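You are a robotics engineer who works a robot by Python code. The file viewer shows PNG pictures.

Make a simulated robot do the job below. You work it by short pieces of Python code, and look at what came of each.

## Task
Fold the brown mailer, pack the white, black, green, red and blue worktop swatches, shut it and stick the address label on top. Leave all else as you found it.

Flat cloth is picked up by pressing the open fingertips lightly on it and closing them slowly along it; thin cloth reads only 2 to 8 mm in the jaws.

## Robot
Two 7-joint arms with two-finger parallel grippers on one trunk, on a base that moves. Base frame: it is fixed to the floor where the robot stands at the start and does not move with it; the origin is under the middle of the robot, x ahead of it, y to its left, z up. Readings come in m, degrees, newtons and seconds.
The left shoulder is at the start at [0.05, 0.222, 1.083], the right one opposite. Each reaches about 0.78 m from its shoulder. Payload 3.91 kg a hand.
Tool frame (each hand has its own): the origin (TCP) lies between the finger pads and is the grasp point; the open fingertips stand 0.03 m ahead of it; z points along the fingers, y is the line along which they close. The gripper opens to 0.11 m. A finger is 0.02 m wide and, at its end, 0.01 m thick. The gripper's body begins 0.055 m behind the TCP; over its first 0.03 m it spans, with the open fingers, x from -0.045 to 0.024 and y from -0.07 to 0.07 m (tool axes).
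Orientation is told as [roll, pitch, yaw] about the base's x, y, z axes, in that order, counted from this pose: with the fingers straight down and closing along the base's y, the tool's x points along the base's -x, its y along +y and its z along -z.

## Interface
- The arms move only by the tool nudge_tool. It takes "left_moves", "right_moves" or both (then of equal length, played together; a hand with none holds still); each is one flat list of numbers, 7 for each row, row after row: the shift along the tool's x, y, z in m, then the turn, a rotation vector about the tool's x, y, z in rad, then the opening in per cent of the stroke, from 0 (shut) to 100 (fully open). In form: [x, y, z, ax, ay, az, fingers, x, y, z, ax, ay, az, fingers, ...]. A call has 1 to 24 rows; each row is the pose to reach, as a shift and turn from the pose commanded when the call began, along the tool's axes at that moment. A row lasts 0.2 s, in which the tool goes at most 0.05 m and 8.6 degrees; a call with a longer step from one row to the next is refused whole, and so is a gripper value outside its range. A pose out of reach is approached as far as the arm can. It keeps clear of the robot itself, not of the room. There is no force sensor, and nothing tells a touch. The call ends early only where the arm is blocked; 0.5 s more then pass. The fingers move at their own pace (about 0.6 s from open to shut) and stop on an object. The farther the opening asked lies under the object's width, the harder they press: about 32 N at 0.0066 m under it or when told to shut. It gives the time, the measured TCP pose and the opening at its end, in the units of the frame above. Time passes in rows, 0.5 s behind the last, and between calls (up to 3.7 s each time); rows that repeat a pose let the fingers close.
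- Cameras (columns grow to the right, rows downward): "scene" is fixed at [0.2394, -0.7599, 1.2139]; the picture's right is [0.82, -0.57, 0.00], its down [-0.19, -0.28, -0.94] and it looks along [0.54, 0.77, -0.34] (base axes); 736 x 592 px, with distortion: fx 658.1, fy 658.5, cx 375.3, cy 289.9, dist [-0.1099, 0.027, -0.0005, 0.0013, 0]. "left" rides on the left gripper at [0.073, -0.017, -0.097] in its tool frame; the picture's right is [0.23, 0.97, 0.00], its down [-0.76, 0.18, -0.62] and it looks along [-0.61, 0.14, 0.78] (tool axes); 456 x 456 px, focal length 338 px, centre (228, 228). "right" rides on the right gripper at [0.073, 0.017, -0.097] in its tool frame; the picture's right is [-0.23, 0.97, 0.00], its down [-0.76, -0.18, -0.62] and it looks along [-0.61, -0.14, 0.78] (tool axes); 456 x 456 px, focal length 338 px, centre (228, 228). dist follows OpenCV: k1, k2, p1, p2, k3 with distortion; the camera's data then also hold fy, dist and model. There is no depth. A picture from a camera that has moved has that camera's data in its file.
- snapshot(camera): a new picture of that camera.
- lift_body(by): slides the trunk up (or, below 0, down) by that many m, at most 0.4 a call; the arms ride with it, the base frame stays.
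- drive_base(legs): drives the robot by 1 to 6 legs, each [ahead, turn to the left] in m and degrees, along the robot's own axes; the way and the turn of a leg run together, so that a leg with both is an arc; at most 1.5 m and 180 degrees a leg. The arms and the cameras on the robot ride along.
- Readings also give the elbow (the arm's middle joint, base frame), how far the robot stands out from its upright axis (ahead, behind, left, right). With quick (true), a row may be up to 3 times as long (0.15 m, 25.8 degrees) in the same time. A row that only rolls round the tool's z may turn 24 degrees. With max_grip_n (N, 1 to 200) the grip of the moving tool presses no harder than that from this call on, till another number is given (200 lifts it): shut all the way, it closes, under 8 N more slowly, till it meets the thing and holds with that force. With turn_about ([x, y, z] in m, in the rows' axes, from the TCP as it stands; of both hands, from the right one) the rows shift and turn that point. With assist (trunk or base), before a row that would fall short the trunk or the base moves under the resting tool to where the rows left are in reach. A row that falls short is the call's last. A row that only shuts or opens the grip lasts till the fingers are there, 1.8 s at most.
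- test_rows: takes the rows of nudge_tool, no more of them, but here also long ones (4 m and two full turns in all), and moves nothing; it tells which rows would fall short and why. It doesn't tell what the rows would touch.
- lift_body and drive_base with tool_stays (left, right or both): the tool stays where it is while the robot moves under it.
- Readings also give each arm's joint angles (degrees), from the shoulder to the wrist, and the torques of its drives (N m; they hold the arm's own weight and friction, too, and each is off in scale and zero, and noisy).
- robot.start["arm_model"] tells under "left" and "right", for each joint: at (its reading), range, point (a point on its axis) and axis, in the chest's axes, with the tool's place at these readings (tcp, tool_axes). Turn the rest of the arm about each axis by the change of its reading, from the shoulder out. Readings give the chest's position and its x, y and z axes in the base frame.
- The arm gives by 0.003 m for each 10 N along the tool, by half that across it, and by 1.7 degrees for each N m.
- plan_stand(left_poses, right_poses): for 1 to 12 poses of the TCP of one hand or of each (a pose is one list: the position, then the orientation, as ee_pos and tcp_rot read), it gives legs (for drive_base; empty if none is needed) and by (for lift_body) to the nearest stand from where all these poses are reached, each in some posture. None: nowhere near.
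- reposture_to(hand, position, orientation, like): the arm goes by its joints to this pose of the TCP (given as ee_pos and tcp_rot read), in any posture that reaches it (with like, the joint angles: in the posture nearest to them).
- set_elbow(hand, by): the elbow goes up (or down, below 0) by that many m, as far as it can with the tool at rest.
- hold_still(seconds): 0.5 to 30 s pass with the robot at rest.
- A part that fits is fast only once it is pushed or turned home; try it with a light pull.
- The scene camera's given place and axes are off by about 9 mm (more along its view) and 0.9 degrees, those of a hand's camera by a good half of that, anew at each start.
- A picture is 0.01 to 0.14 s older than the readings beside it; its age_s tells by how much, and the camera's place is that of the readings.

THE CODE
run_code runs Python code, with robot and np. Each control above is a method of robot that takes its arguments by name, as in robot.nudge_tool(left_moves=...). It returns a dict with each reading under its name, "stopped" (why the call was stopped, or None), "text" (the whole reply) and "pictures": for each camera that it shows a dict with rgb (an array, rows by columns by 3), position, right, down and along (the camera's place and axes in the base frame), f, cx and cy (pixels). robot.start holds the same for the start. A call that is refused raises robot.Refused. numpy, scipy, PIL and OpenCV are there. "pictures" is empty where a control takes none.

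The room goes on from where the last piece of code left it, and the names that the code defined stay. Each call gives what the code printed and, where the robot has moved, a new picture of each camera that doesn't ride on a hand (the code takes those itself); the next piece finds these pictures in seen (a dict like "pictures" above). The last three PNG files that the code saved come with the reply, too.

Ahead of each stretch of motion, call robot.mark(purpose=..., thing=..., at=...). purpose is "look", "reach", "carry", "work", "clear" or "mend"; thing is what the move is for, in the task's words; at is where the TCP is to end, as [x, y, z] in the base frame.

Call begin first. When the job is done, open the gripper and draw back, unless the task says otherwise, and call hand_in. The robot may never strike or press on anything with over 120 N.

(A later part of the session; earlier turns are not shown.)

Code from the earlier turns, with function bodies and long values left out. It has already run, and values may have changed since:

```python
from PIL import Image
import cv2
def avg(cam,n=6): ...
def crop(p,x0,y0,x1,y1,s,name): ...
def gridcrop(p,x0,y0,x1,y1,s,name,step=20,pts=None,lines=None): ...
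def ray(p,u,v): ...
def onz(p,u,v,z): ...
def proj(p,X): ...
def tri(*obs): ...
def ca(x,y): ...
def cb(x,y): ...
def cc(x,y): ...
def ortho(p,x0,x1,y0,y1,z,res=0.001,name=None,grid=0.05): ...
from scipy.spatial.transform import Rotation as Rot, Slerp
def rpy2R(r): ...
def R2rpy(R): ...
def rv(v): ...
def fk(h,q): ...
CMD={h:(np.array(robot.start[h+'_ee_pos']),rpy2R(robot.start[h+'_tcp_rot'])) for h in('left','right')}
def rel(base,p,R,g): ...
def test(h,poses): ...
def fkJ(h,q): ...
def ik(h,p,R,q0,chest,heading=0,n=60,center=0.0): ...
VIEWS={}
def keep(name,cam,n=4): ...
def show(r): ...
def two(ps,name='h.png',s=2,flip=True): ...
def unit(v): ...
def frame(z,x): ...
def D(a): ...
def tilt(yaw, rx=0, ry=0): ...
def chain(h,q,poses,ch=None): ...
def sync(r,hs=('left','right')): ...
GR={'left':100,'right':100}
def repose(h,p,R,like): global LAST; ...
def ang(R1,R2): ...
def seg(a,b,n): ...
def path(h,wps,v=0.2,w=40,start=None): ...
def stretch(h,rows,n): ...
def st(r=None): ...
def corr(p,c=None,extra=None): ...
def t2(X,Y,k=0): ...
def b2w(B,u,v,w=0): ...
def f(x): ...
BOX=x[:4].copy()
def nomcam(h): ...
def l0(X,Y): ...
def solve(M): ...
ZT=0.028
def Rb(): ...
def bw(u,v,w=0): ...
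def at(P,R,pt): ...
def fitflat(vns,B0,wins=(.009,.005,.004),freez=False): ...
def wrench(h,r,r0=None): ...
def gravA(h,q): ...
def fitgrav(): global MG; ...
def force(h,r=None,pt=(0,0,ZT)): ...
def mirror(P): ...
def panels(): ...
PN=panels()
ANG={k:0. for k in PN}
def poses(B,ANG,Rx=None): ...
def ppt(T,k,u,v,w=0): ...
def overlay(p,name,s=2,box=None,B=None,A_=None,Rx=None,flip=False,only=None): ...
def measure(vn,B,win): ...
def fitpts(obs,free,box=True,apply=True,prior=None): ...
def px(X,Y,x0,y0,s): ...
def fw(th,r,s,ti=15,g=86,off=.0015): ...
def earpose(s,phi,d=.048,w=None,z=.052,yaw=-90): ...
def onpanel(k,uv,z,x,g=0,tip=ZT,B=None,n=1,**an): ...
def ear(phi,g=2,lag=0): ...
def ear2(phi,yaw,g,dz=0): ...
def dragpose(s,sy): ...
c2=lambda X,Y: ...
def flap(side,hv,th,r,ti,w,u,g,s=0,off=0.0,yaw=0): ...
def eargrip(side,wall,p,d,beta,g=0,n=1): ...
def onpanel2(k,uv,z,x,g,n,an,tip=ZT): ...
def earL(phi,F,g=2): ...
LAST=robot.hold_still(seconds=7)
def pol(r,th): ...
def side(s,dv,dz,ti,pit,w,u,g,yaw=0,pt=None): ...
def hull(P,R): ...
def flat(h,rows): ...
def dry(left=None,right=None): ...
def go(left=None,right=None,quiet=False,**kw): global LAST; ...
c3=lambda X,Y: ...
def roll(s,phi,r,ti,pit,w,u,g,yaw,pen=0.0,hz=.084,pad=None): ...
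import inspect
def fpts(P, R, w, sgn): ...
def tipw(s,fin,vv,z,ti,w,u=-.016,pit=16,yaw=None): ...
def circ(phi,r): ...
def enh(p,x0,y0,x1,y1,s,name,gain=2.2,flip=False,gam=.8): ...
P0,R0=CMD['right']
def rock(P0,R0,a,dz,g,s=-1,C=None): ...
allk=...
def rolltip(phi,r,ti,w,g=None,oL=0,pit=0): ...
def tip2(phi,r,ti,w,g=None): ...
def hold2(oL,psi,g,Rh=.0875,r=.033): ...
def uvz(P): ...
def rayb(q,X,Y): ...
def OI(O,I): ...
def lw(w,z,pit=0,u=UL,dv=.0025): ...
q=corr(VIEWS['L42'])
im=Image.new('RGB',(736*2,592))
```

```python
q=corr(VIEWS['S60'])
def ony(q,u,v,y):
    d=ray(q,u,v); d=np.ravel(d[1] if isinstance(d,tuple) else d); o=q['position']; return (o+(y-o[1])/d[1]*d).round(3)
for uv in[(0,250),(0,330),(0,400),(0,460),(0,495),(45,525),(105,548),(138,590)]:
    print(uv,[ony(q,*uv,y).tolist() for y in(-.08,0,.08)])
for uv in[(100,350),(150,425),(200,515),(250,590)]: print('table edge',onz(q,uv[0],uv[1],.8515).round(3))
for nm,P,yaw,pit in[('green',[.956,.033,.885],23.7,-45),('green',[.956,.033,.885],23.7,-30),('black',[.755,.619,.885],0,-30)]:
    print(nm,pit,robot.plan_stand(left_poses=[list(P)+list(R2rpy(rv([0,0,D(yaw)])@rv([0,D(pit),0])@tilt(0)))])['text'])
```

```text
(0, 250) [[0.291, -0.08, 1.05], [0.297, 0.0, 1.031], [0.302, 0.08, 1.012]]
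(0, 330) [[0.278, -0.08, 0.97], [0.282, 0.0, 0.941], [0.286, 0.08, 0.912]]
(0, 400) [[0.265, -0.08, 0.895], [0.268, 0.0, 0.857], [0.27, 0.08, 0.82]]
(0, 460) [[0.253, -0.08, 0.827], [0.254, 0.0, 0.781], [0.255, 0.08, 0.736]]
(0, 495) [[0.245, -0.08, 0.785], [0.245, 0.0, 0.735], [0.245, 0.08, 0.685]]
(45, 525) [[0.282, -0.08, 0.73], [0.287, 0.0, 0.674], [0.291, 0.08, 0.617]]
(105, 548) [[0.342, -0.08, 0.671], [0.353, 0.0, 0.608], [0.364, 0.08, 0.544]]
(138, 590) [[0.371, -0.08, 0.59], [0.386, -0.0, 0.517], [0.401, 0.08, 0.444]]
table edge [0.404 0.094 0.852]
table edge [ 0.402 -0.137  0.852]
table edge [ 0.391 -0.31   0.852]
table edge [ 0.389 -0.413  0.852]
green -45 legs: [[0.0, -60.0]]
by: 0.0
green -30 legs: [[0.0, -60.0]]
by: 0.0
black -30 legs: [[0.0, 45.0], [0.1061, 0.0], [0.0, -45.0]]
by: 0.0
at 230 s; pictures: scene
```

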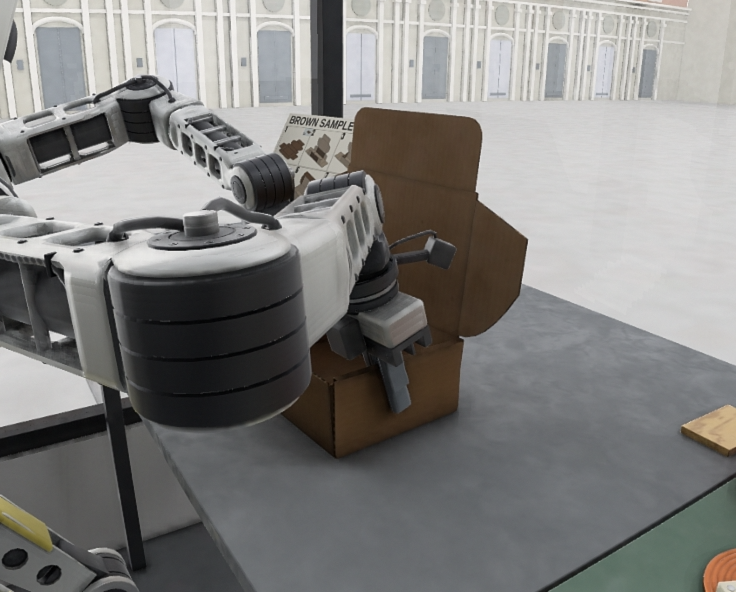

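```python
from scipy.spatial import cKDTree
from scipy.interpolate import PchipInterpolator
from scipy.spatial.transform import Slerp
q=corr(VIEWS['S0'])
def rd(q,u,v):
    d=ray(q,u,v); return np.ravel(d[1] if isinstance(d,tuple) else d)
cBR=onz(q,361,279,.8515); cBL=np.array([.811,.558,.8515]); e=(cBL-cBR)/np.linalg.norm(cBL-cBR)
def onpl(q,u,v,P,n): d=rd(q,u,v); o=q['position']; return o+((P-o)@n)/(d@n)*d
cTR=onpl(q,424,124,cBR,e); cTL=onpl(q,290,112,cBL,e); cRR=onz(q,434,261,.8515); print(cBR,cTR,cTL,cRR)
def quad(a,b,c,res=.005):
    a,b,c=map(np.array,(a,b,c)); s=np.linspace(0,1,int(np.linalg.norm(b-a)/res)+2); t=np.linspace(0,1,int(np.linalg.norm(c-a)/res)+2)
    return (a+s[:,None,None]*(b-a)+t[None,:,None]*(c-a)).reshape(-1,3)
def boxpts(x0,x1,y0,y1,z0,z1,res=.005):
    L=[]
    for z in(z0,z1): L.append(quad([x0,y0,z],[x1,y0,z],[x0,y1,z],res))
    for y in(y0,y1): L.append(quad([x0,y,z0],[x1,y,z0],[x0,y,z1],res))
    for x in(x0,x1): L.append(quad([x,y0,z0],[x,y1,z0],[x,y0,z1],res))
    return np.vstack(L)
OBS={'card':np.vstack([quad(cBR,cBL,cTR),quad(cRR,cRR+cBL-cBR,cTR)]),'disp':boxpts(.485,.63,.245,.385,.8515,.93)}
from matplotlib.path import Path as MPath
def panelpts(k,B=None,An=None,res=.004):
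    T=poses(BOX if B is None else B,ANG if An is None else An); o=np.array(PN[k][3]); lo,hi=o.min(0),o.max(0)
    G=np.stack(np.meshgrid(np.arange(lo[0],hi[0],res),np.arange(lo[1],hi[1],res)),-1).reshape(-1,2); G=G[MPath(o).contains_points(G)]
    E=np.vstack([np.linspace(o[i],o[(i+1)%len(o)],int(np.linalg.norm(o[i]-o[(i+1)%len(o)])/res)+2) for i in range(len(o))]); G=np.vstack([G,E])
    return np.column_stack([G,np.full(len(G),-.0015)])@T[k][0].T+T[k][1]
```

```text
[0.8743 0.1561 0.8515] [1.0283 0.1803 1.1157] [0.9673 0.5826 1.1154] [1.0581 0.1717 0.8515]
Traceback (most recent call last):
  File "code101", line 20, in <module>
    from matplotlib.path import Path as MPath
ModuleNotFoundError: No module named 'matplotlib'
at 230 s; pictures: none, as the robot has not moved
```

```python
def panelpts(k,B=None,An=None,res=.004):
    T=poses(BOX if B is None else B,ANG if An is None else An); o=np.array(PN[k][3],float); lo,hi=o.min(0),o.max(0)
    G=np.stack(np.meshgrid(np.arange(lo[0],hi[0],res),np.arange(lo[1],hi[1],res)),-1).reshape(-1,2); c=(o*1000).astype(np.float32)
    G=G[[cv2.pointPolygonTest(c,(float(a*1000),float(b*1000)),False)>0 for a,b in G]]
    E=np.vstack([np.linspace(o[i],o[(i+1)%len(o)],int(np.linalg.norm(o[i]-o[(i+1)%len(o)])/res)+2) for i in range(len(o))]); G=np.vstack([G,E])
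    return np.column_stack([G,np.full(len(G),-.0015)])@T[k][0].T+T[k][1]
def cyl(r,z0,z1): 
    a=np.linspace(0,2*np.pi,24,endpoint=False); return np.array([[r*np.cos(t),r*np.sin(t),z] for t in a for z in np.arange(z0,z1,.01)])
def handparts(h,g):
    w=g*.001102; cy=-.017 if h=='left' else .017
    F=np.vstack([boxpts(-.01,.01,s*w/2,s*(w/2+.011),.008,.028,.004)[:, :] if s>0 else boxpts(-.01,.01,-(w/2+.011),-w/2,.008,.028,.004) for s in(1,-1)]+[boxpts(-.011,.011,w/2,w/2+.018,-.055,.008,.008),boxpts(-.011,.011,-w/2-.018,-w/2,-.055,.008,.008)])
    return {'fing':F,'body':HB,'cam':HC+[0,cy,0]}
HB=np.vstack([boxpts(-.024,.024,-.07,.07,-.105,-.055,.008),boxpts(-.045,-.024,-.03,.03,-.105,-.055,.008),cyl(.042,-.16,-.105),cyl(.055,-.24,-.16)])
HC=np.vstack([boxpts(.07,.109,-.018,.018,-.128,-.085,.008),boxpts(.04,.07,-.008,.008,-.15,-.11,.008)])
def trees(An=None,skip=(),extra=None):
    O=dict(OBS)
    for nm,ks in{'walls':['F','B','oL','iL','oR','iR','sL','sR'],'lid':['lid'],'tuck':['tuck'],'dL':['dL'],'dR':['dR']}.items(): O[nm]=np.vstack([panelpts(k,An=An) for k in ks])
    O.update(extra or {})
    return {k:cKDTree(v) for k,v in O.items() if k not in skip}
def clear(h,rows,TR,lim=.03,sub=2,load=None):
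    out={}; prev=None; L=[]
    for i,r in enumerate(rows):
        if prev is not None and sub>1: L.append((i-.5,(prev[0]+r[0])/2,prev[1]@rv(Rot.from_matrix(prev[1].T@r[1]).as_rotvec()/2),(prev[2]+r[2])/2))
        L.append((i,)+tuple(r[:3])); prev=r
    for i,P,R,g in L:
        parts=handparts(h,g)
        if load is not None: parts['load']=load
        for pn,V in parts.items():
            W=V@R.T+P
            ds={k:t.query(W,distance_upper_bound=lim)[0].min() for k,t in TR.items()}; ds['table']=W[:,2].min()-.8515
            for k,d in ds.items():
                if d<lim and d<out.get((pn,k),(9,))[0]: out[(pn,k)]=(d,i)
    print(h,'clearance:',{a+'-'+b:(int(round(d*1000)),i) for (a,b),(d,i) in out.items()})
def flow(h,wps,step=.04,astep=7.5,start=None,ease=(1,1)):
    """smooth path through waypoints (p,R,g); None keeps the last value"""
    cur=start if start is not None else (CMD[h][0],CMD[h][1],GR[h]); W=[cur[:3]]
    for w in wps: c=W[-1]; W.append((c[0] if w[0] is None else np.array(w[0],float),c[1] if w[1] is None else w[1],c[2] if w[2] is None else w[2]))
    d=[max(np.linalg.norm(b[0]-a[0])/step,ang(a[1],b[1])/astep,1e-3) for a,b in zip(W,W[1:])]; t=np.r_[0,np.cumsum(d)]
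    fp=PchipInterpolator(t,np.array([w[0] for w in W])); fr=Slerp(t,Rot.from_matrix([w[1] for w in W])); G=[w[2] for w in W]
    s=np.linspace(0,t[-1],400); Ps=fp(s); Rs=fr(s)
    ds=np.maximum(np.linalg.norm(np.diff(Ps,axis=0),axis=1)/step,np.degrees((Rs[:-1].inv()*Rs[1:]).magnitude())/astep); S=np.r_[0,np.cumsum(ds)]
    n=int(np.ceil(S[-1]+.55*sum(ease)+.25*sum(e>1 for e in ease))); v=np.ones(n)
    for k in range(ease[0]): v[k]=min(v[k],(k+1)/(ease[0]+1.2))
    for k in range(ease[1]): v[-1-k]=min(v[-1-k],(k+1)/(ease[1]+1.2))
    x=np.interp(np.cumsum(v)/v.sum()*S[-1],S,s); x[-1]=t[-1]
    return [(fp(a),fr(a).as_matrix(),float(np.interp(a,t,G))) for a in x]
ANG.update(oL=90,sL=88,iL=92,eBL=90,eFL=90,eBR=90,eFR=90)
TR=trees()
SW={'white':(.728,.4053,-69.9),'black':(.755,.619,-88.3),'green':(.956,.033,23.7),'red':(.561,.5135,-41.7),'blue':(.610,.616,-9.5)}
PL,RL=CMD['left']; ub=Rb()[:,0]; vb=Rb()[:,1]
Rw=tilt(SW['white'][2]); hov=np.array([SW['white'][0],SW['white'][1],.975])
ll=flow('left',[(PL+[-.004,.004,.04],None,35),(PL+[-.008,.008,.085],tilt(2.5,0,-4),45),([.61,.10,1.01],tilt(-20),70),([.68,.30,1.0],tilt(-55),78),(hov,Rw,78)],step=.045)
clear('left',ll,TR)
Pr=np.array(LAST['right_ee_pos']); Rr=rv([0,0,D(-.6)])@R0
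rr=path('right',[(Pr+[0,0,-.001],Rr,0,1),(Pr,Rr,12,1),(Pr+ub*.008+[0,0,-.006],Rr,12,1),(Pr+ub*.017+[0,0,-.014],Rr,12,1),(Pr+ub*.018+[0,0,-.018],Rr,7,1),(Pr+ub*.018+[0,0,-.025],Rr,7,1),(Pr+ub*.018+[0,0,-.031],Rr,7,1),(Pr+ub*.018+[0,0,-.036],Rr,7,1)])
clear('right',rr[:5],TR); print(len(ll),len(rr)); dry(left=ll,right=rr)
```

```text
left clearance: {'fing-walls': (5, 0), 'body-walls': (29, 0)}
right clearance: {'fing-walls': (0, 0), 'body-walls': (1, 4), 'cam-lid': (16, 4), 'cam-dR': (11, 4), 'fing-table': (15, 4)}
15 8
dry 15 rows: every row is in reach
at 230 s; pictures: scene
```

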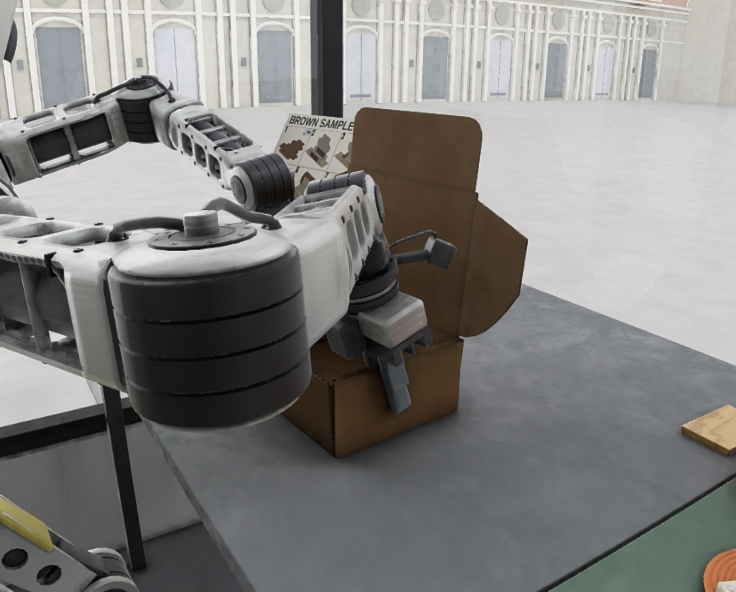

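```python
robot.mark(purpose='work',thing='brown mailer: right inner wall, press the tabs home (left hand goes to the white swatch)',at=rr[-1][0].round(3).tolist())
r=go(left=ll,right=rr); print(force('left'),force('right')); print([ (k,r[k]) for k in r if k not in allk and k!='pictures'])
P,R=np.array(r['right_ee_pos']),rpy2R(r['right_tcp_rot'])
print(fpts(P,R,r['right_grip_width'],-1)[[0,4]].round(4),hull(P,R)[0],(P+R@[-.024,0,-.055]-bw(0,0,-.003))@Rb())
keep('L61','left',3); keep('R61','right',3); keep('S61','scene',3); two([VIEWS['L61'],VIEWS['R61']]); enh(VIEWS['S61'],290,300,480,470,5,'b.png')
```

```text
left [0.7291, 0.4068, 0.9746] [0.1, -0.2, -69.9] w 0.085 err mm [ 1.1  1.5 -0.4] deg [-0.2 -0.2  0. ] q [104, 51, -99, 62, 97, -96, -59] tq [13.82, -2.67, 4.95, -1.08, 0.08, 0.13, 0.25]
right [0.6185, -0.2966, 0.8902] [-0.2, 15.6, -177.4] w 0.0093 err mm [-1.8  1.4 11.9] deg [ 0.2  0.4 -0.1] q [105, 71, -109, 119, -100, 72, 47] tq [1.3, -2.9, -0.5, -0.57, -0.42, -0.45, -0.09]
t 233.8 chest [0.198, 0.0008, 1.0829]
[0.2 0.8 0.9] [  8.5   1.4 -23.1]
[]
[[ 0.0003 -0.1224  0.0091]
 [ 0.019  -0.1224  0.0144]] [-0.0562 -0.0574  0.0798] [-0.0358 -0.1274  0.0852]
at 234 s; pictures: scene, h.png, b.png
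```

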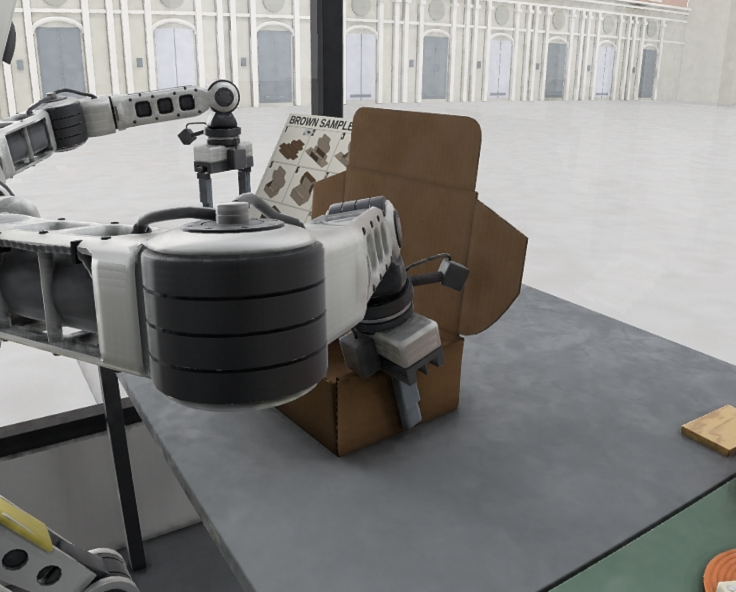

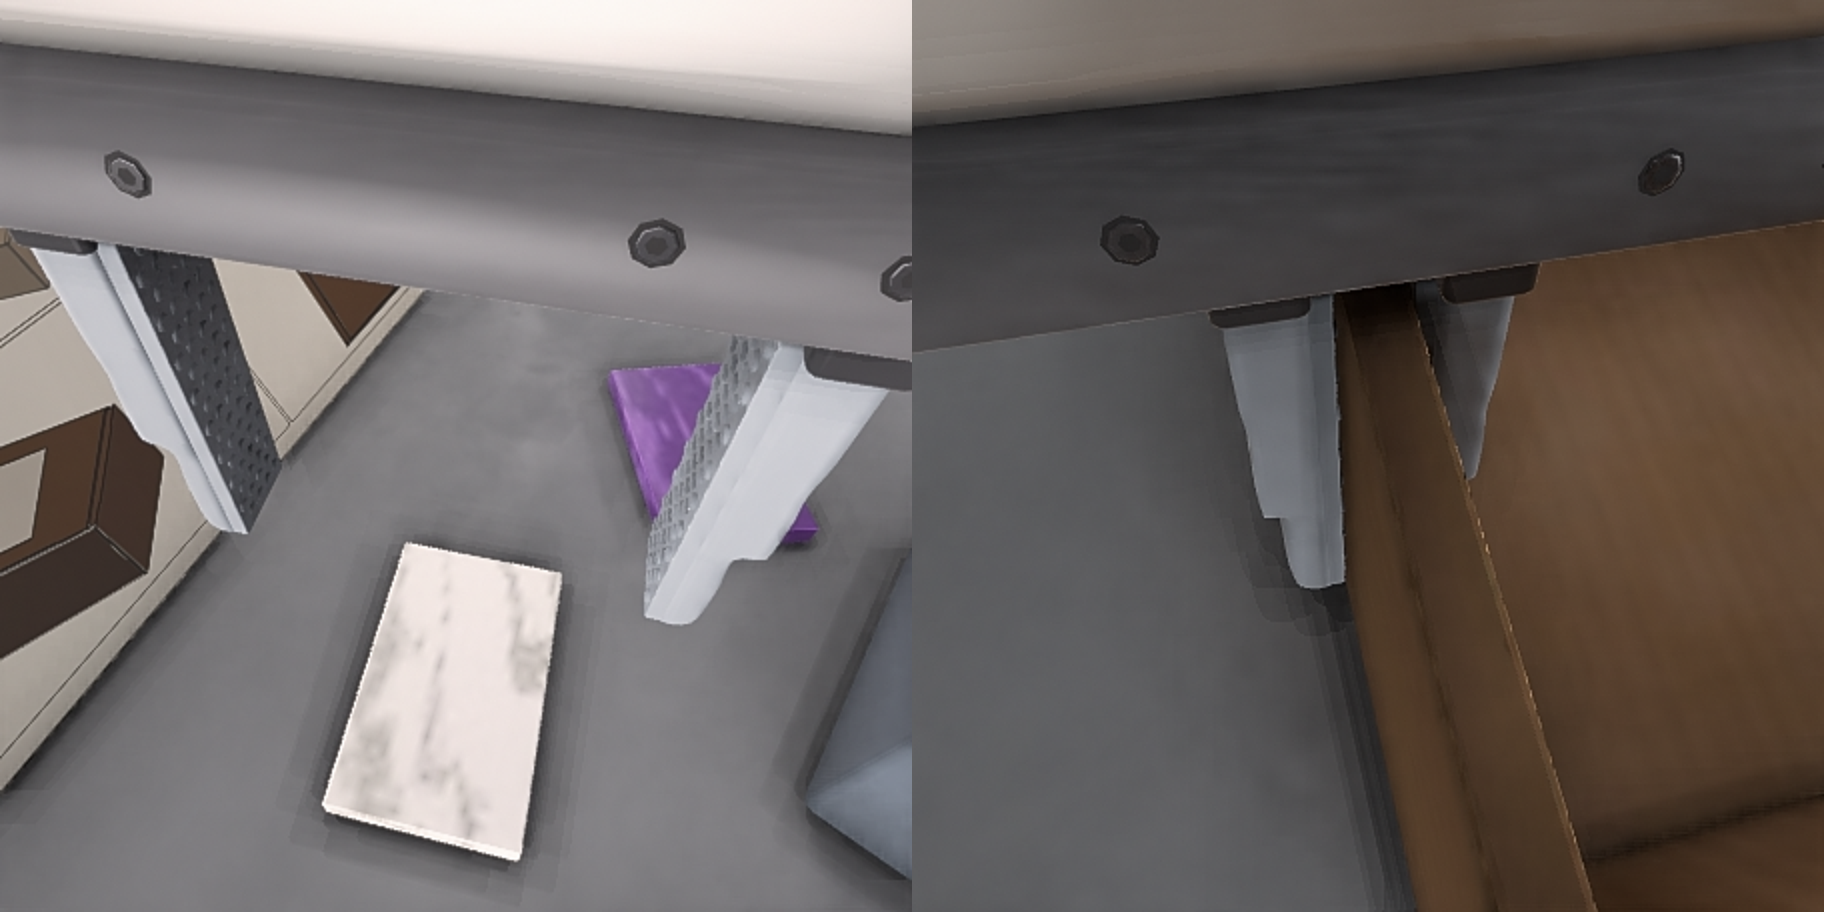

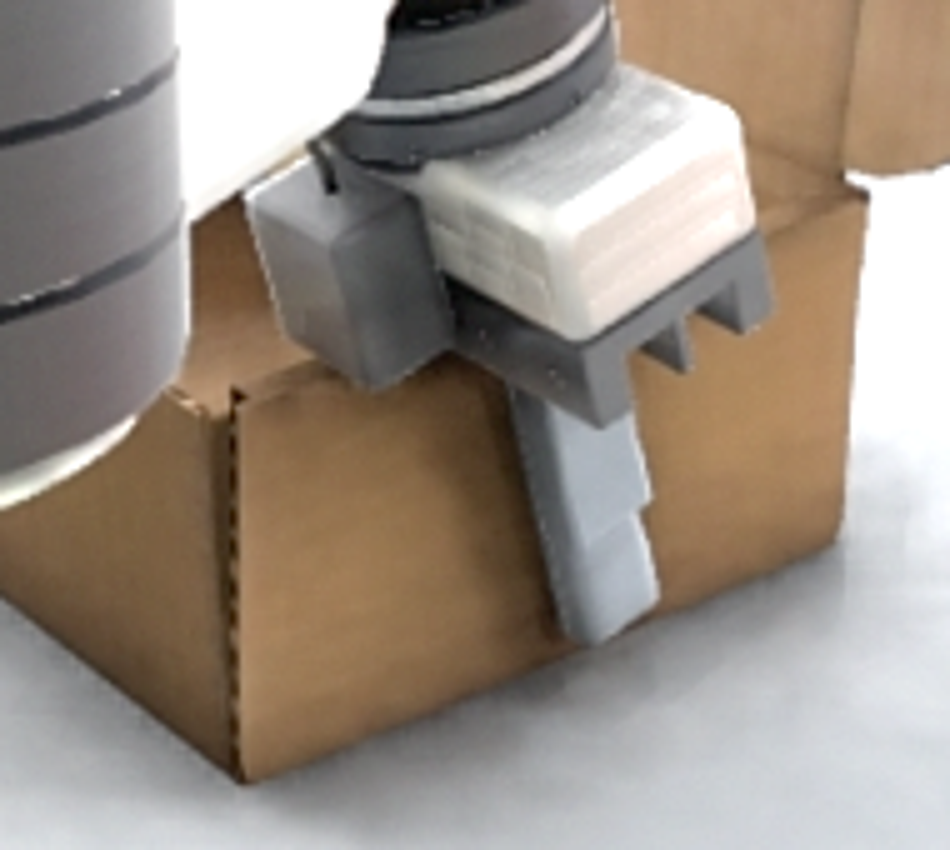

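```python
P,R=CMD['right']
r=go(right=[(P+[-.002,0,-.004],R,7),(P+[-.003,0,-.0075],R,7)]); print(force('right')); print([ (k,r[k]) for k in r if k not in allk and k!='pictures'])
P,R=np.array(r['right_ee_pos']),rpy2R(r['right_tcp_rot'])
print(fpts(P,R,r['right_grip_width'],-1)[[0,4]].round(4),hull(P,R)[0],(P+R@[-.024,0,-.055]-bw(0,0,-.003))@Rb())
q=corr(VIEWS['L61'])
C=np.array([onz(q,*t2(X,Y),.8605) for X,Y in[(406,543),(562,573),(521,853),(323,803)]]); print(C.round(4),C.mean(0),np.linalg.norm(C-np.roll(C,1,0),axis=1))
d=(C[0]+C[1]-C[2]-C[3])/2; print(np.degrees(np.arctan2(d[1],d[0])))
```

```text
left [0.7299, 0.4067, 0.9728] [0.1, -0.3, -69.8] w 0.085 err mm [ 1.9  1.4 -2.2] deg [-0.2 -0.2  0.1] q [104, 51, -99, 62, 97, -96, -59] tq [13.16, -2.75, 4.89, -1.07, 0.02, 0.18, 0.19]
right [0.6191, -0.2964, 0.8892] [-0.1, 14.9, -177.4] w 0.0096 err mm [ 1.8  1.6 18.4] deg [ 0.   1.1 -0.1] q [104, 71, -109, 119, -99, 72, 47] tq [-4.81, -2.6, -4.55, 1.53, 0.61, 0.11, -0.21]
t 234.5 chest [0.1971, 0.0008, 1.0853]
[  5.1   3.5 -34.9]
[]
[[ 0.0006 -0.1221  0.0082]
 [ 0.0193 -0.1221  0.0131]] [-0.055  -0.0572  0.0794] [-0.0346 -0.1271  0.0847]
[[0.7732 0.374  0.8605]
 [0.7196 0.3535 0.8605]
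 [0.6885 0.4365 0.8605]
 [0.7422 0.457  0.8605]] [0.7309 0.4053 0.8605] [0.0886 0.0573 0.0887 0.0575]
-69.48985355468513
at 235 s; pictures: scene
```

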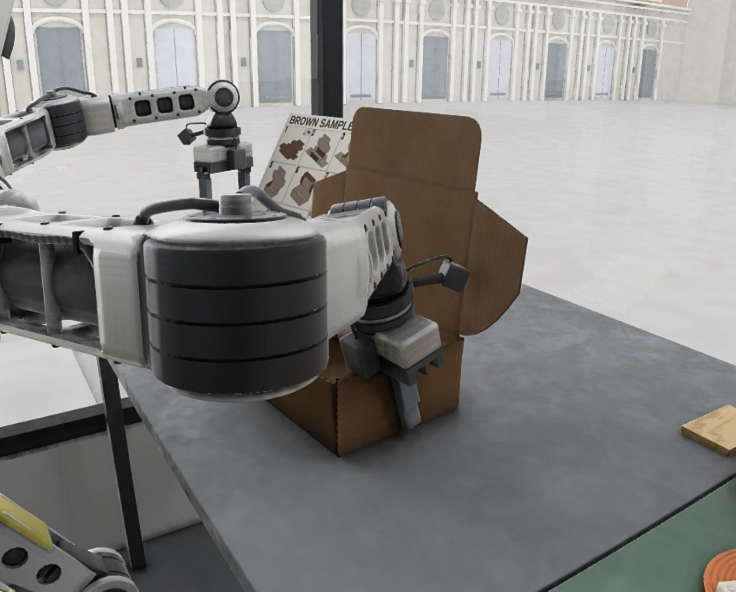

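```python
Pr=np.array(LAST['right_ee_pos']); Rr=CMD['right'][1]
Rt=rv(ub*D(14))@Rr
rr=path('right',[(Pr+[0,0,-.006],Rr,7,1),(Pr+[0,0,.002],Rr,22,1)])
rr+=flow('right',[(Pr-ub*.010+[0,0,.045],Rr,32),(Pr-ub*.022-vb*.004+[0,0,.092],rv(ub*D(4))@Rr,40),(Pr-ub*.035-vb*.045+[0,0,.135],Rt,50)],start=rr[-1],step=.04)
clear('right',rr[1:],TR)
if 'short' not in dry(right=rr):
    robot.mark(purpose='clear',thing='brown mailer: right wall',at=rr[-1][0].round(3).tolist())
    go(right=rr); keep('R62','right',6); keep('S62','scene',3); enh(VIEWS['R62'],0,0,456,456,2,'a.png',flip=True,gain=1.6); enh(VIEWS['S62'],190,270,490,470,4,'b.png',gain=1.8)
```

```text
right clearance: {'fing-walls': (4, 0), 'fing-table': (10, 0), 'body-walls': (1, 0), 'cam-lid': (15, 0), 'cam-dR': (12, 0)}
dry 7 rows: every row is in reach
left [0.7317, 0.4058, 0.974] [0.0, -0.2, -69.8] w 0.085 err mm [ 3.7  0.5 -1. ] deg [-0.2 -0.1  0.1] q [104, 51, -99, 62, 97, -96, -59] tq [13.5, -2.28, 4.79, -1.01, 0.05, 0.14, 0.2]
right [0.5865, -0.3431, 1.0251] [-14.5, 15.5, 178.7] w 0.0555 err mm [ 0.4 -0.2  0.9] deg [-0.   0.1 -0.1] q [116, 84, -94, 114, -74, 88, 32] tq [5.64, -3.99, 5.4, -0.55, 0.18, -0.26, -0.19]
t 236.4 chest [0.1982, -0.0001, 1.0858]
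at 236 s; pictures: scene, a.png, b.png
```

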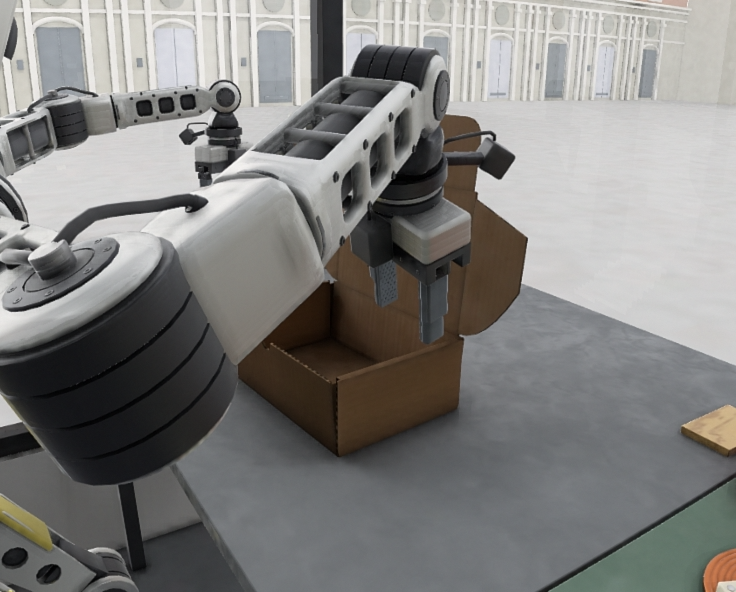

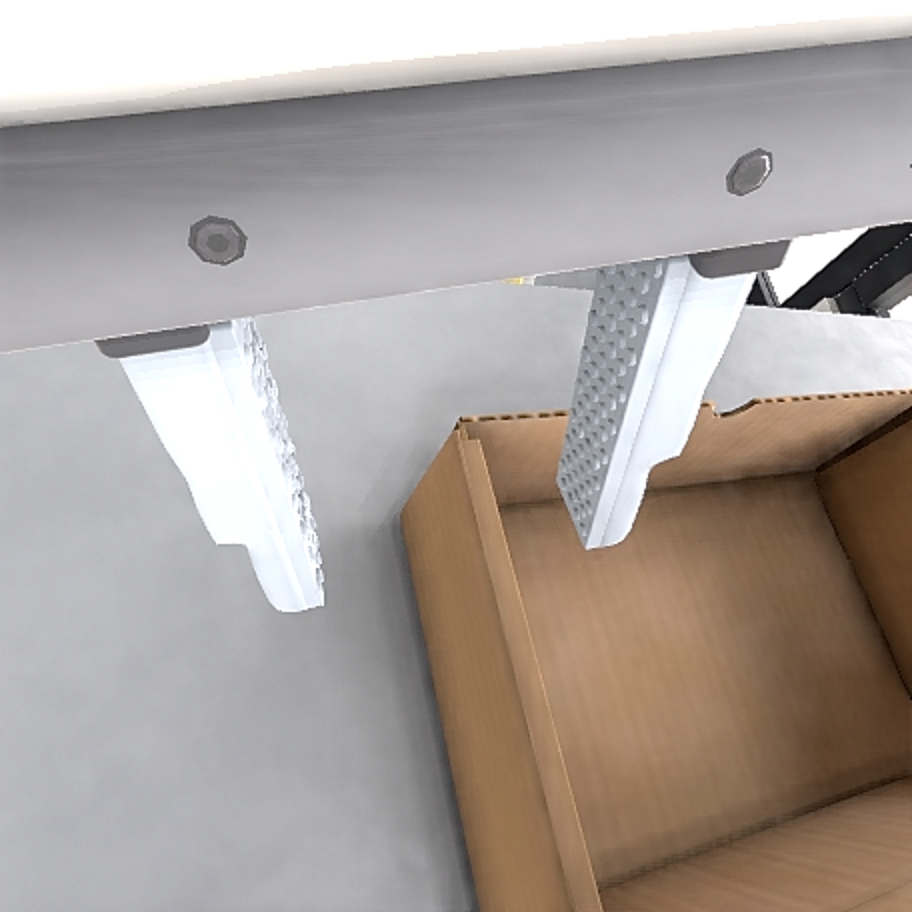

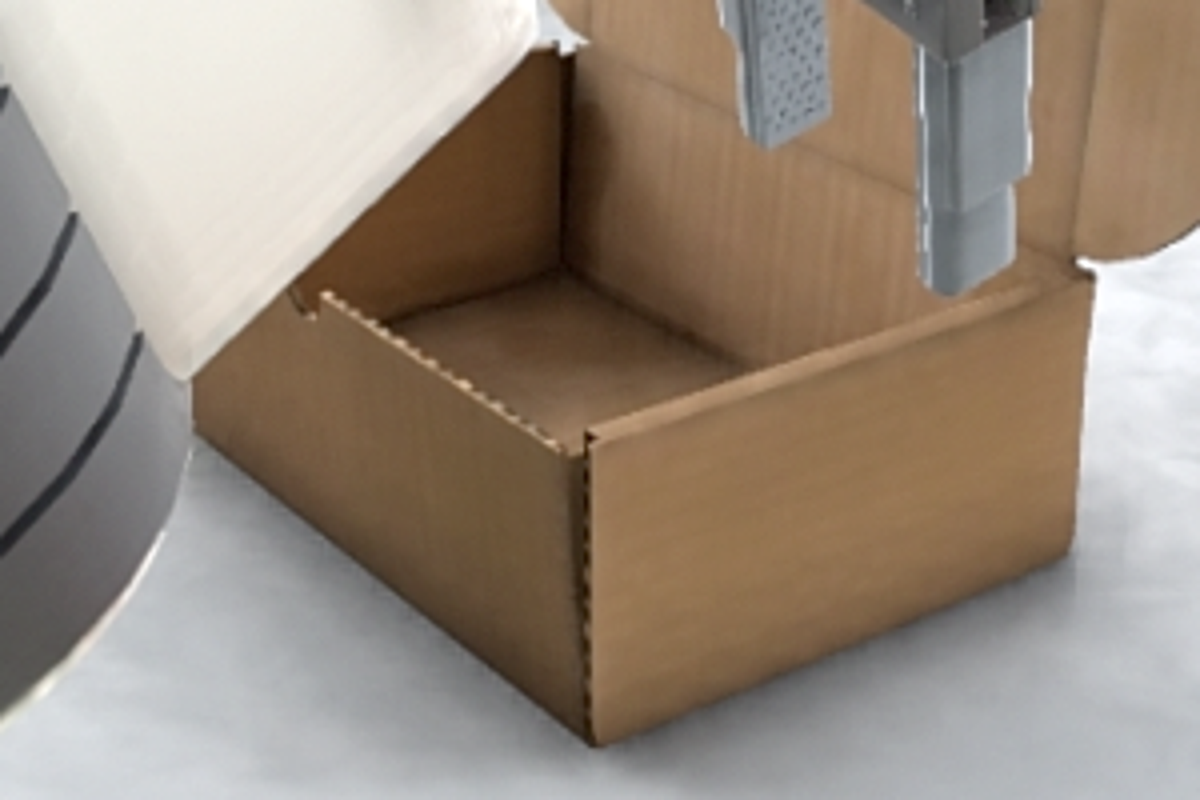

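```python
enh(VIEWS['R62'],0,90,70,260,7,'a.png',flip=True,gain=2.6)
obs=[('S62','base',(-.0807,-.1282,-.003),px(596,746,190,270,4)),('S62','base',(.0807,-.1282,-.003),px(1070,552,190,270,4)),('S62','oR',(-.082,-.2097,-.003),px(595,442,190,270,4)),('S62','oR',(.082,-.2097,-.003),px(1093,283,190,270,4)),
('S62','F',(-.1639,-.124,-.0015),px(568,455,190,270,4)),('S62','base',(.079,.119,0),px(565,268,190,270,4)),
('R62','F',(-.1639,-.124,-.0015),t2(461,420)),('R62','base',(-.079,.119,0),t2(816,471)),('R62','base',(-.0807,-.1282,-.003),t2(401,515))]
fitpts(obs,['F'],prior=[.005,.005,.02])
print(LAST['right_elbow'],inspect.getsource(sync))
```

```text
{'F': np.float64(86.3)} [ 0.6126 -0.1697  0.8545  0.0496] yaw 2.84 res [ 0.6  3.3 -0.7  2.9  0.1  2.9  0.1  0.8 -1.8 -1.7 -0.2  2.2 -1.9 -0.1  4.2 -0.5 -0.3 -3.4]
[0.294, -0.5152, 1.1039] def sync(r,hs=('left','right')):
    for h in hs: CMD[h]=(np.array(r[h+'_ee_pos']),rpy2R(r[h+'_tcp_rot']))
at 236 s; pictures: a.png
```

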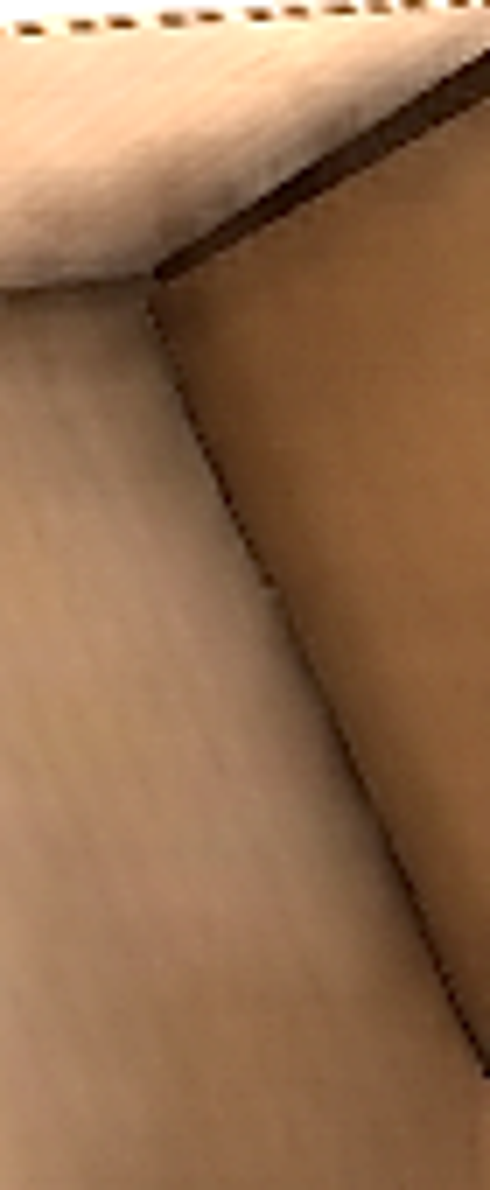

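```python
robot.mark(purpose='reach',thing='white swatch (base turns so that all five swatches are in reach)',at=[.73,.405,.975])
r=robot.drive_base(legs=[[0.066,-25]],tool_stays='left'); print(r['text']); sync(r)
keep('L63','left',3); keep('S63','scene',2); keep('R63','right',1); two([VIEWS['L63'],VIEWS['R63']])
```

```text
time_s: 243.2
left_ee_pos: [0.7261, 0.4107, 0.9737]
left_tcp_rot: [0.2, -0.2, -69.4]
left_grip_width: 0.085
left_joint angles: [113.9, 103.5, -92.3, 96.7, 86.8, -111.2, -54.0]
left_joint torques: [4.23, -6.3, 5.32, -0.39, 0.01, 0.13, 0.21]
left_elbow: [0.4605, 0.462, 1.0571]
right_ee_pos: [0.4814, -0.48, 1.0242]
right_tcp_rot: [-14.9, 15.7, 156.1]
right_grip_width: 0.0555
right_joint angles: [115.0, 84.3, -92.3, 113.6, -74.0, 88.6, 31.2]
right_joint torques: [6.3, -4.13, 5.35, -0.63, 0.17, -0.19, -0.09]
right_elbow: [0.1462, -0.5232, 1.1009]
trunk travel left (down, up): [-0.323, 0.16]
robot x, y, heading: [0.2618, -0.0113, -22.7]
stands out: [0.454, 0.293, 0.634, 0.577]
chest position: [0.2574, -0.0113, 1.0807]
chest axes: [[0.9221, -0.3869, 0.0], [0.3869, 0.9221, 0.0], [0.0, 0.0, 1.0]]
stopped in leg 1: the robot was blocked (the scanner: something stands in the base's way); the commanded pose is now the measured one
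at 243 s; pictures: scene, h.png
```

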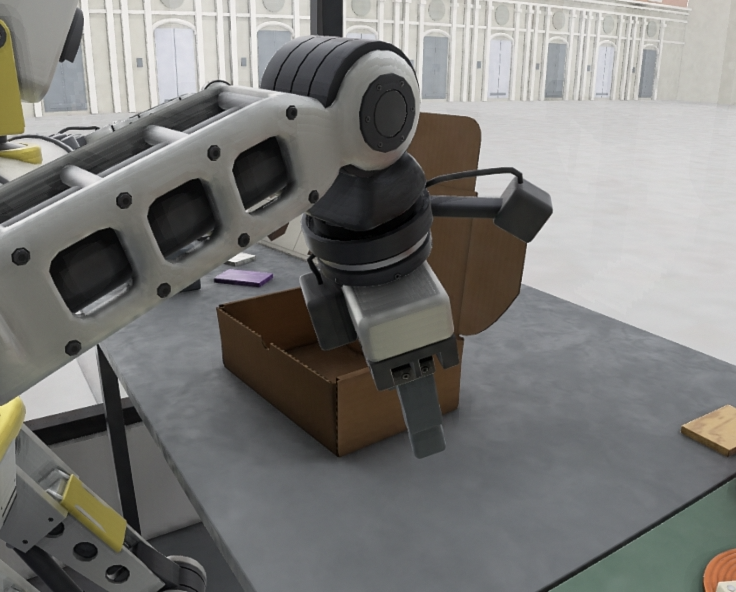

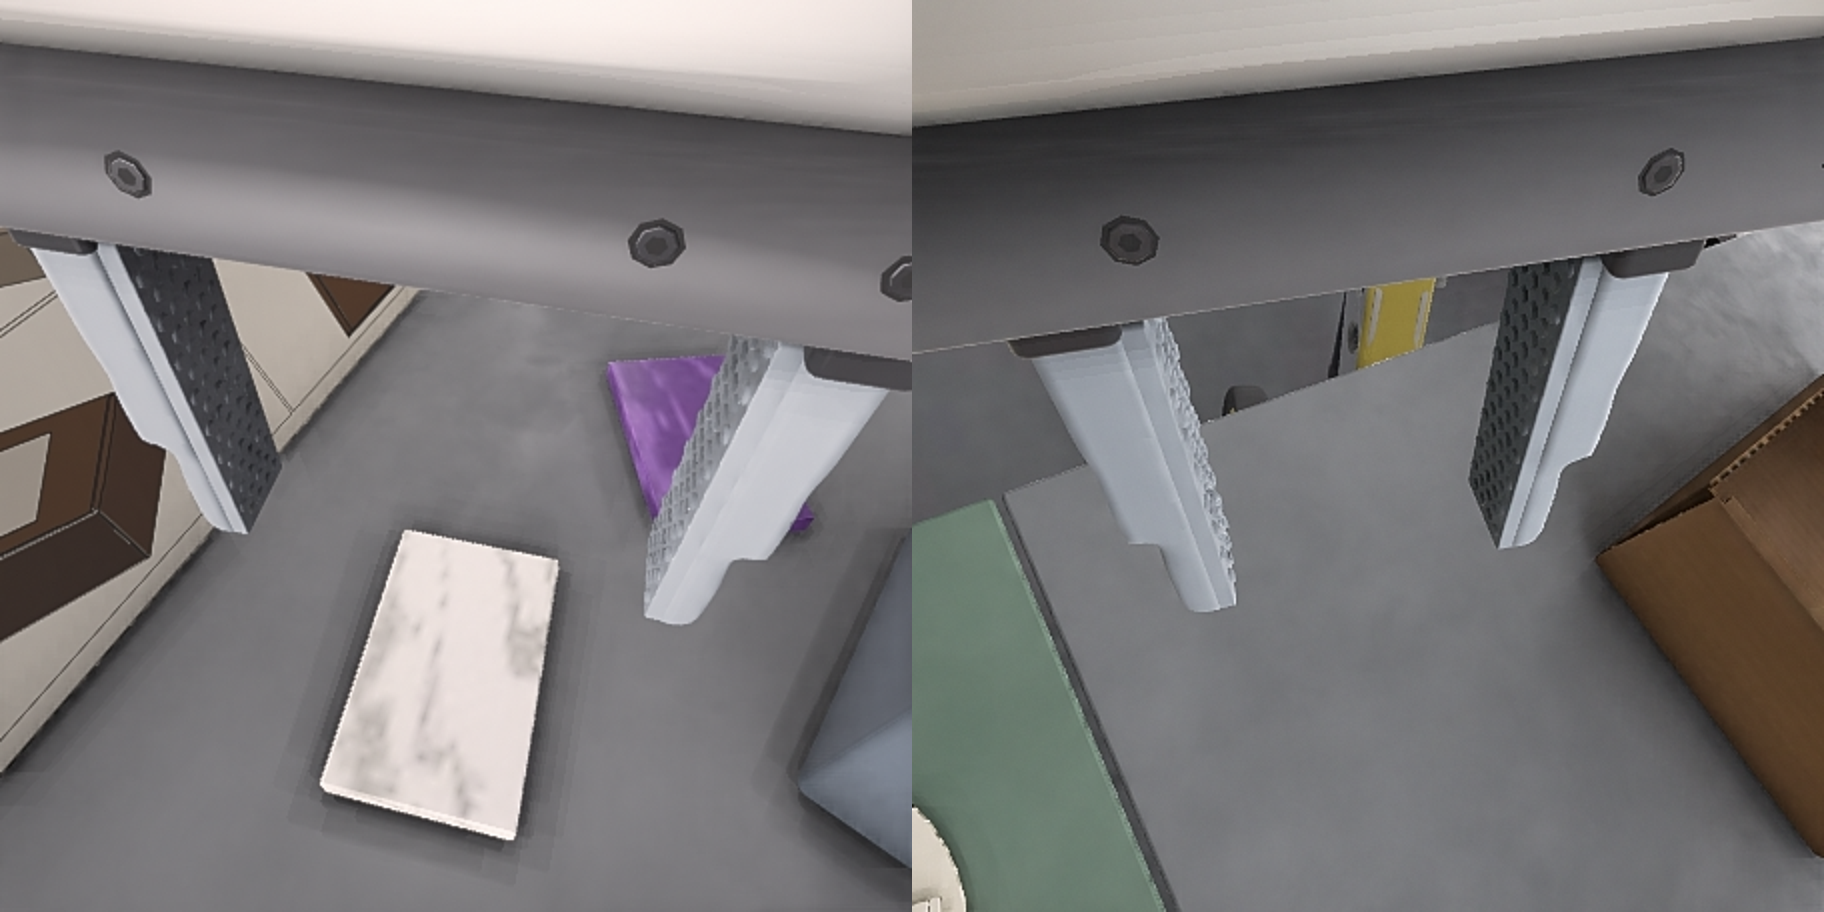

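```python
LAST=r
q=corr(VIEWS['L63'])
C=np.array([onz(q,*t2(X,Y),.8605) for X,Y in[(405,530),(559,560),(516,834),(320,786)]]); print(C.mean(0),np.linalg.norm(C-np.roll(C,1,0),axis=1))
d=(C[0]+C[1]-C[2]-C[3])/2; print(np.degrees(np.arctan2(d[1],d[0])))
# thickness from two views of the corners
for n,pts in[('white',[(('L63',t2(405,530)),('S0',None))])]: pass
q0=corr(VIEWS['L47'])
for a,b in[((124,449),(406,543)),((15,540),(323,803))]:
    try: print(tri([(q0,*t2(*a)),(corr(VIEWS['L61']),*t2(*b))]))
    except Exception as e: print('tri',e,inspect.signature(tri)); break
def gpose(x,y,yaw,pit=0,z0=.8515+.002):
    R=rv([0,0,D(yaw)])@rv([0,-D(pit),0])@tilt(0); P=np.array([x,y,z0+.0097*abs(np.sin(D(pit)))])-R[:,2]*ZT
    return P,R
for nm,pit in[('white',0),('black',0),('green',15),('green',22),('red',0),('blue',0)]:
    P,R=gpose(*SW[nm],pit); print(nm,pit,end=' '); dry(left=[(P+[0,0,.09],R,78),(P,R,78)])
P,R=gpose(*bw(.01,0)[:2],2.8); dry(left=[(P+[0,0,.12],R,78),(P,R,78)])
```

```text
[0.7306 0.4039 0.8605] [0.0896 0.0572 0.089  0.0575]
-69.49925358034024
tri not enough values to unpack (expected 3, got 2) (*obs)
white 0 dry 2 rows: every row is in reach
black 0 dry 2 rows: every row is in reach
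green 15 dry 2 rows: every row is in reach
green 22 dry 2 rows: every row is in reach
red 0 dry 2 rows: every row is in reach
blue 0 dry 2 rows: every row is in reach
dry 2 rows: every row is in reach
at 243 s; pictures: scene
```

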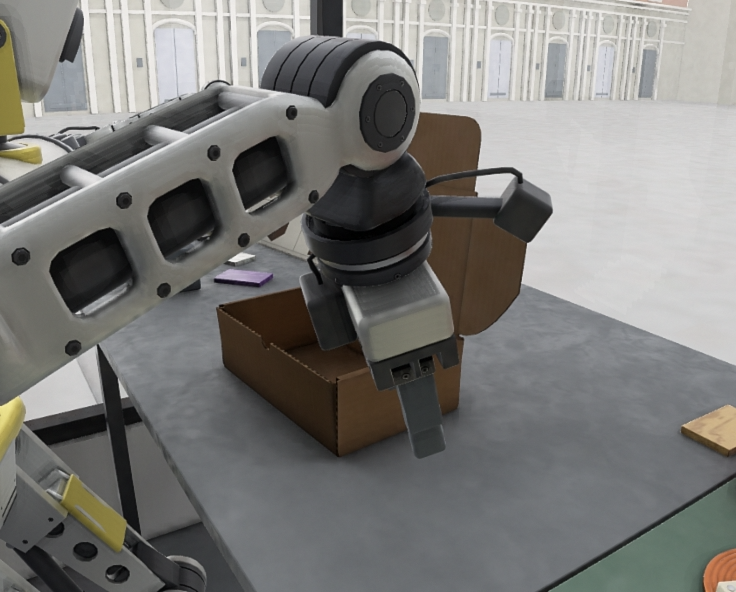

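```python
def grab(name,x,y,yaw,pit=0,g=78):
    P,R=gpose(x,y,yaw,pit); P0=CMD['left'][0]
    rows=flow('left',[(P+[0,0,min(.035,(P0[2]-P[2])*.45)],R,g),(P,R,g)],step=.04,ease=(1,2))+[(P,R,0)]
    clear('left',rows,TR,lim=.02)
    robot.mark(purpose='reach',thing=name+' swatch',at=P.round(3).tolist())
    r=go(left=rows,quiet=True); e=np.array(r['left_ee_pos'])-P
    print('width',r['left_grip_width'],'err mm',(e*1e3).round(1),'force',force('left'),'elbow',r['left_elbow'],'t',r['time_s']); return r
r=grab('white',.7306,.4045,-69.5)
keep('L64','left',2); two([VIEWS['L64']])
```

```text
left clearance: {'fing-table': (2, 4)}
width 0.0574 err mm [-0.9  0.6  1.6] force [-0.1  1.2  0.7] elbow [0.4472, 0.4649, 1.0622] t 246.1
at 246 s; pictures: scene, h.png
```

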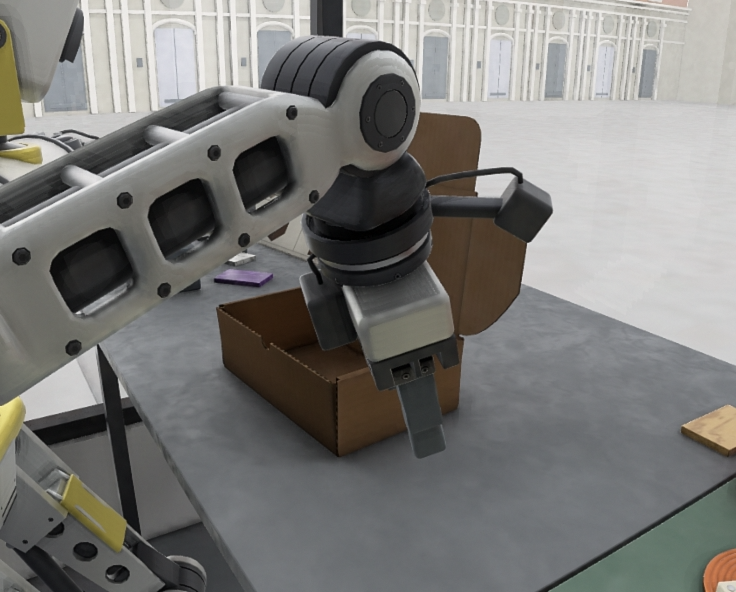

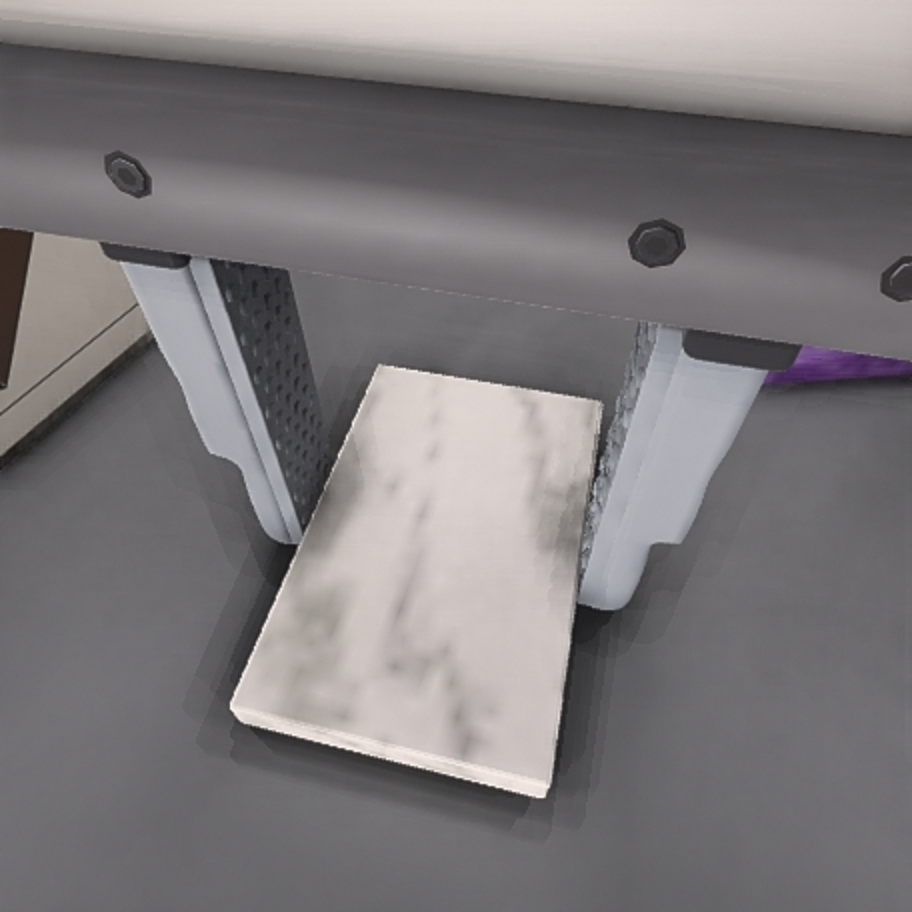

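```python
q=corr(VIEWS['L64'])
for z in(.859,.860,.861,.862,.863):
    C=np.array([onz(q,*t2(X,Y),z) for X,Y in[(380,365),(602,401),(553,781),(230,706)]]); print(z,np.linalg.norm(C-np.roll(C,1,0),axis=1).round(4),C.mean(0).round(4))
TR=trees()
def carry(name,via,zb,u=.010,v=0,yaw=None,go_=True,step=.046):
    """zb: height of the surface to set it on"""
    Pg,Rg=np.array(LAST['left_ee_pos']),CMD['left'][1]; gy=np.degrees(np.arctan2(-Rg[0,1],Rg[1,1]))
    yaw=np.degrees(BOX[3]) if yaw is None else yaw
    Q=lambda a: rv([0,0,D(a-gy)])@Rg
    tip=Pg+Rg[:,2]*ZT; c0=np.array([tip[0],tip[1],.8515]); off=Pg-c0       # TCP from the swatch's bottom centre
    pose=lambda c,a:(np.array(c)+rv([0,0,D(a-gy)])@off,Q(a),0)
    load=((boxpts(-.045,.045,-.029,.029,0,.01,.008)@rv([0,0,D(gy)]).T+c0)-Pg)@Rg
    ce=bw(u,v); ce[2]=zb
    wps=[pose(c0+[0,0,.03],gy)]+[pose(c,gy+(yaw-gy)*f) for c,f in via]+[pose([ce[0]-.004,ce[1]+.012,.8515+.112],yaw),pose([ce[0],ce[1],max(zb+.03,.8515+.06)],yaw),pose(ce-[0,0,.0018],yaw)]
    rows=flow('left',wps,step=step,ease=(1,2)); clear('left',rows,TR,lim=.03,load=load); print(len(rows),'rows')
    if 'short' in dry(left=rows) or not go_: return rows
    robot.mark(purpose='carry',thing=name+' swatch',at=rows[-1][0].round(3).tolist())
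    r=go(left=rows,quiet=True); e=np.array(r['left_ee_pos'])-rows[-1][0]
    print('width',r['left_grip_width'],'err mm',(e*1e3).round(1),'force',force('left'),'elbow',r['left_elbow'],'t',r['time_s']); return rows
rows=carry('white',[([.715,.37,.945],.08),([.665,.20,.972],.5),([.615,.0,.972],.92)],.8545,go_=False)
```

```text
0.859 [0.09   0.0575 0.0893 0.0584] [0.7308 0.4053 0.859 ]
0.86 [0.0892 0.057  0.0886 0.0579] [0.7304 0.4058 0.86  ]
0.861 [0.0885 0.0566 0.0879 0.0575] [0.73   0.4063 0.861 ]
0.862 [0.0878 0.0561 0.0872 0.057 ] [0.7297 0.4069 0.862 ]
0.863 [0.087  0.0556 0.0864 0.0565] [0.7293 0.4074 0.863 ]
left clearance: {'fing-table': (5, 18), 'load-table': (1, 18), 'load-walls': (27, 18)}
19 rows
dry 19 rows: every row is in reach
at 246 s; pictures: scene
```

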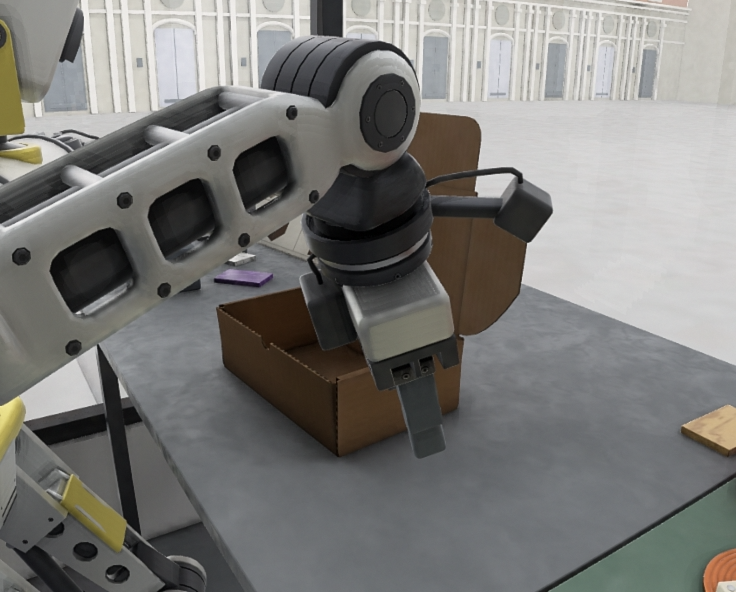

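```python
rows=carry('white',[([.715,.37,.945],.08),([.665,.20,.972],.5),([.615,.0,.972],.92)],.8545)
keep('L65','left',3); keep('R65','right',1); two([VIEWS['L65'],VIEWS['R65']])
```

```text
left clearance: {'fing-table': (5, 18), 'load-table': (1, 18), 'load-walls': (27, 18)}
19 rows
dry 19 rows: every row is in reach
width 0.0574 err mm [-2.3  1.6  0.8] force [-1.3 -1.2 -0.4] elbow [0.6772, 0.1114, 1.1344] t 250.4
at 250 s; pictures: scene, h.png
```

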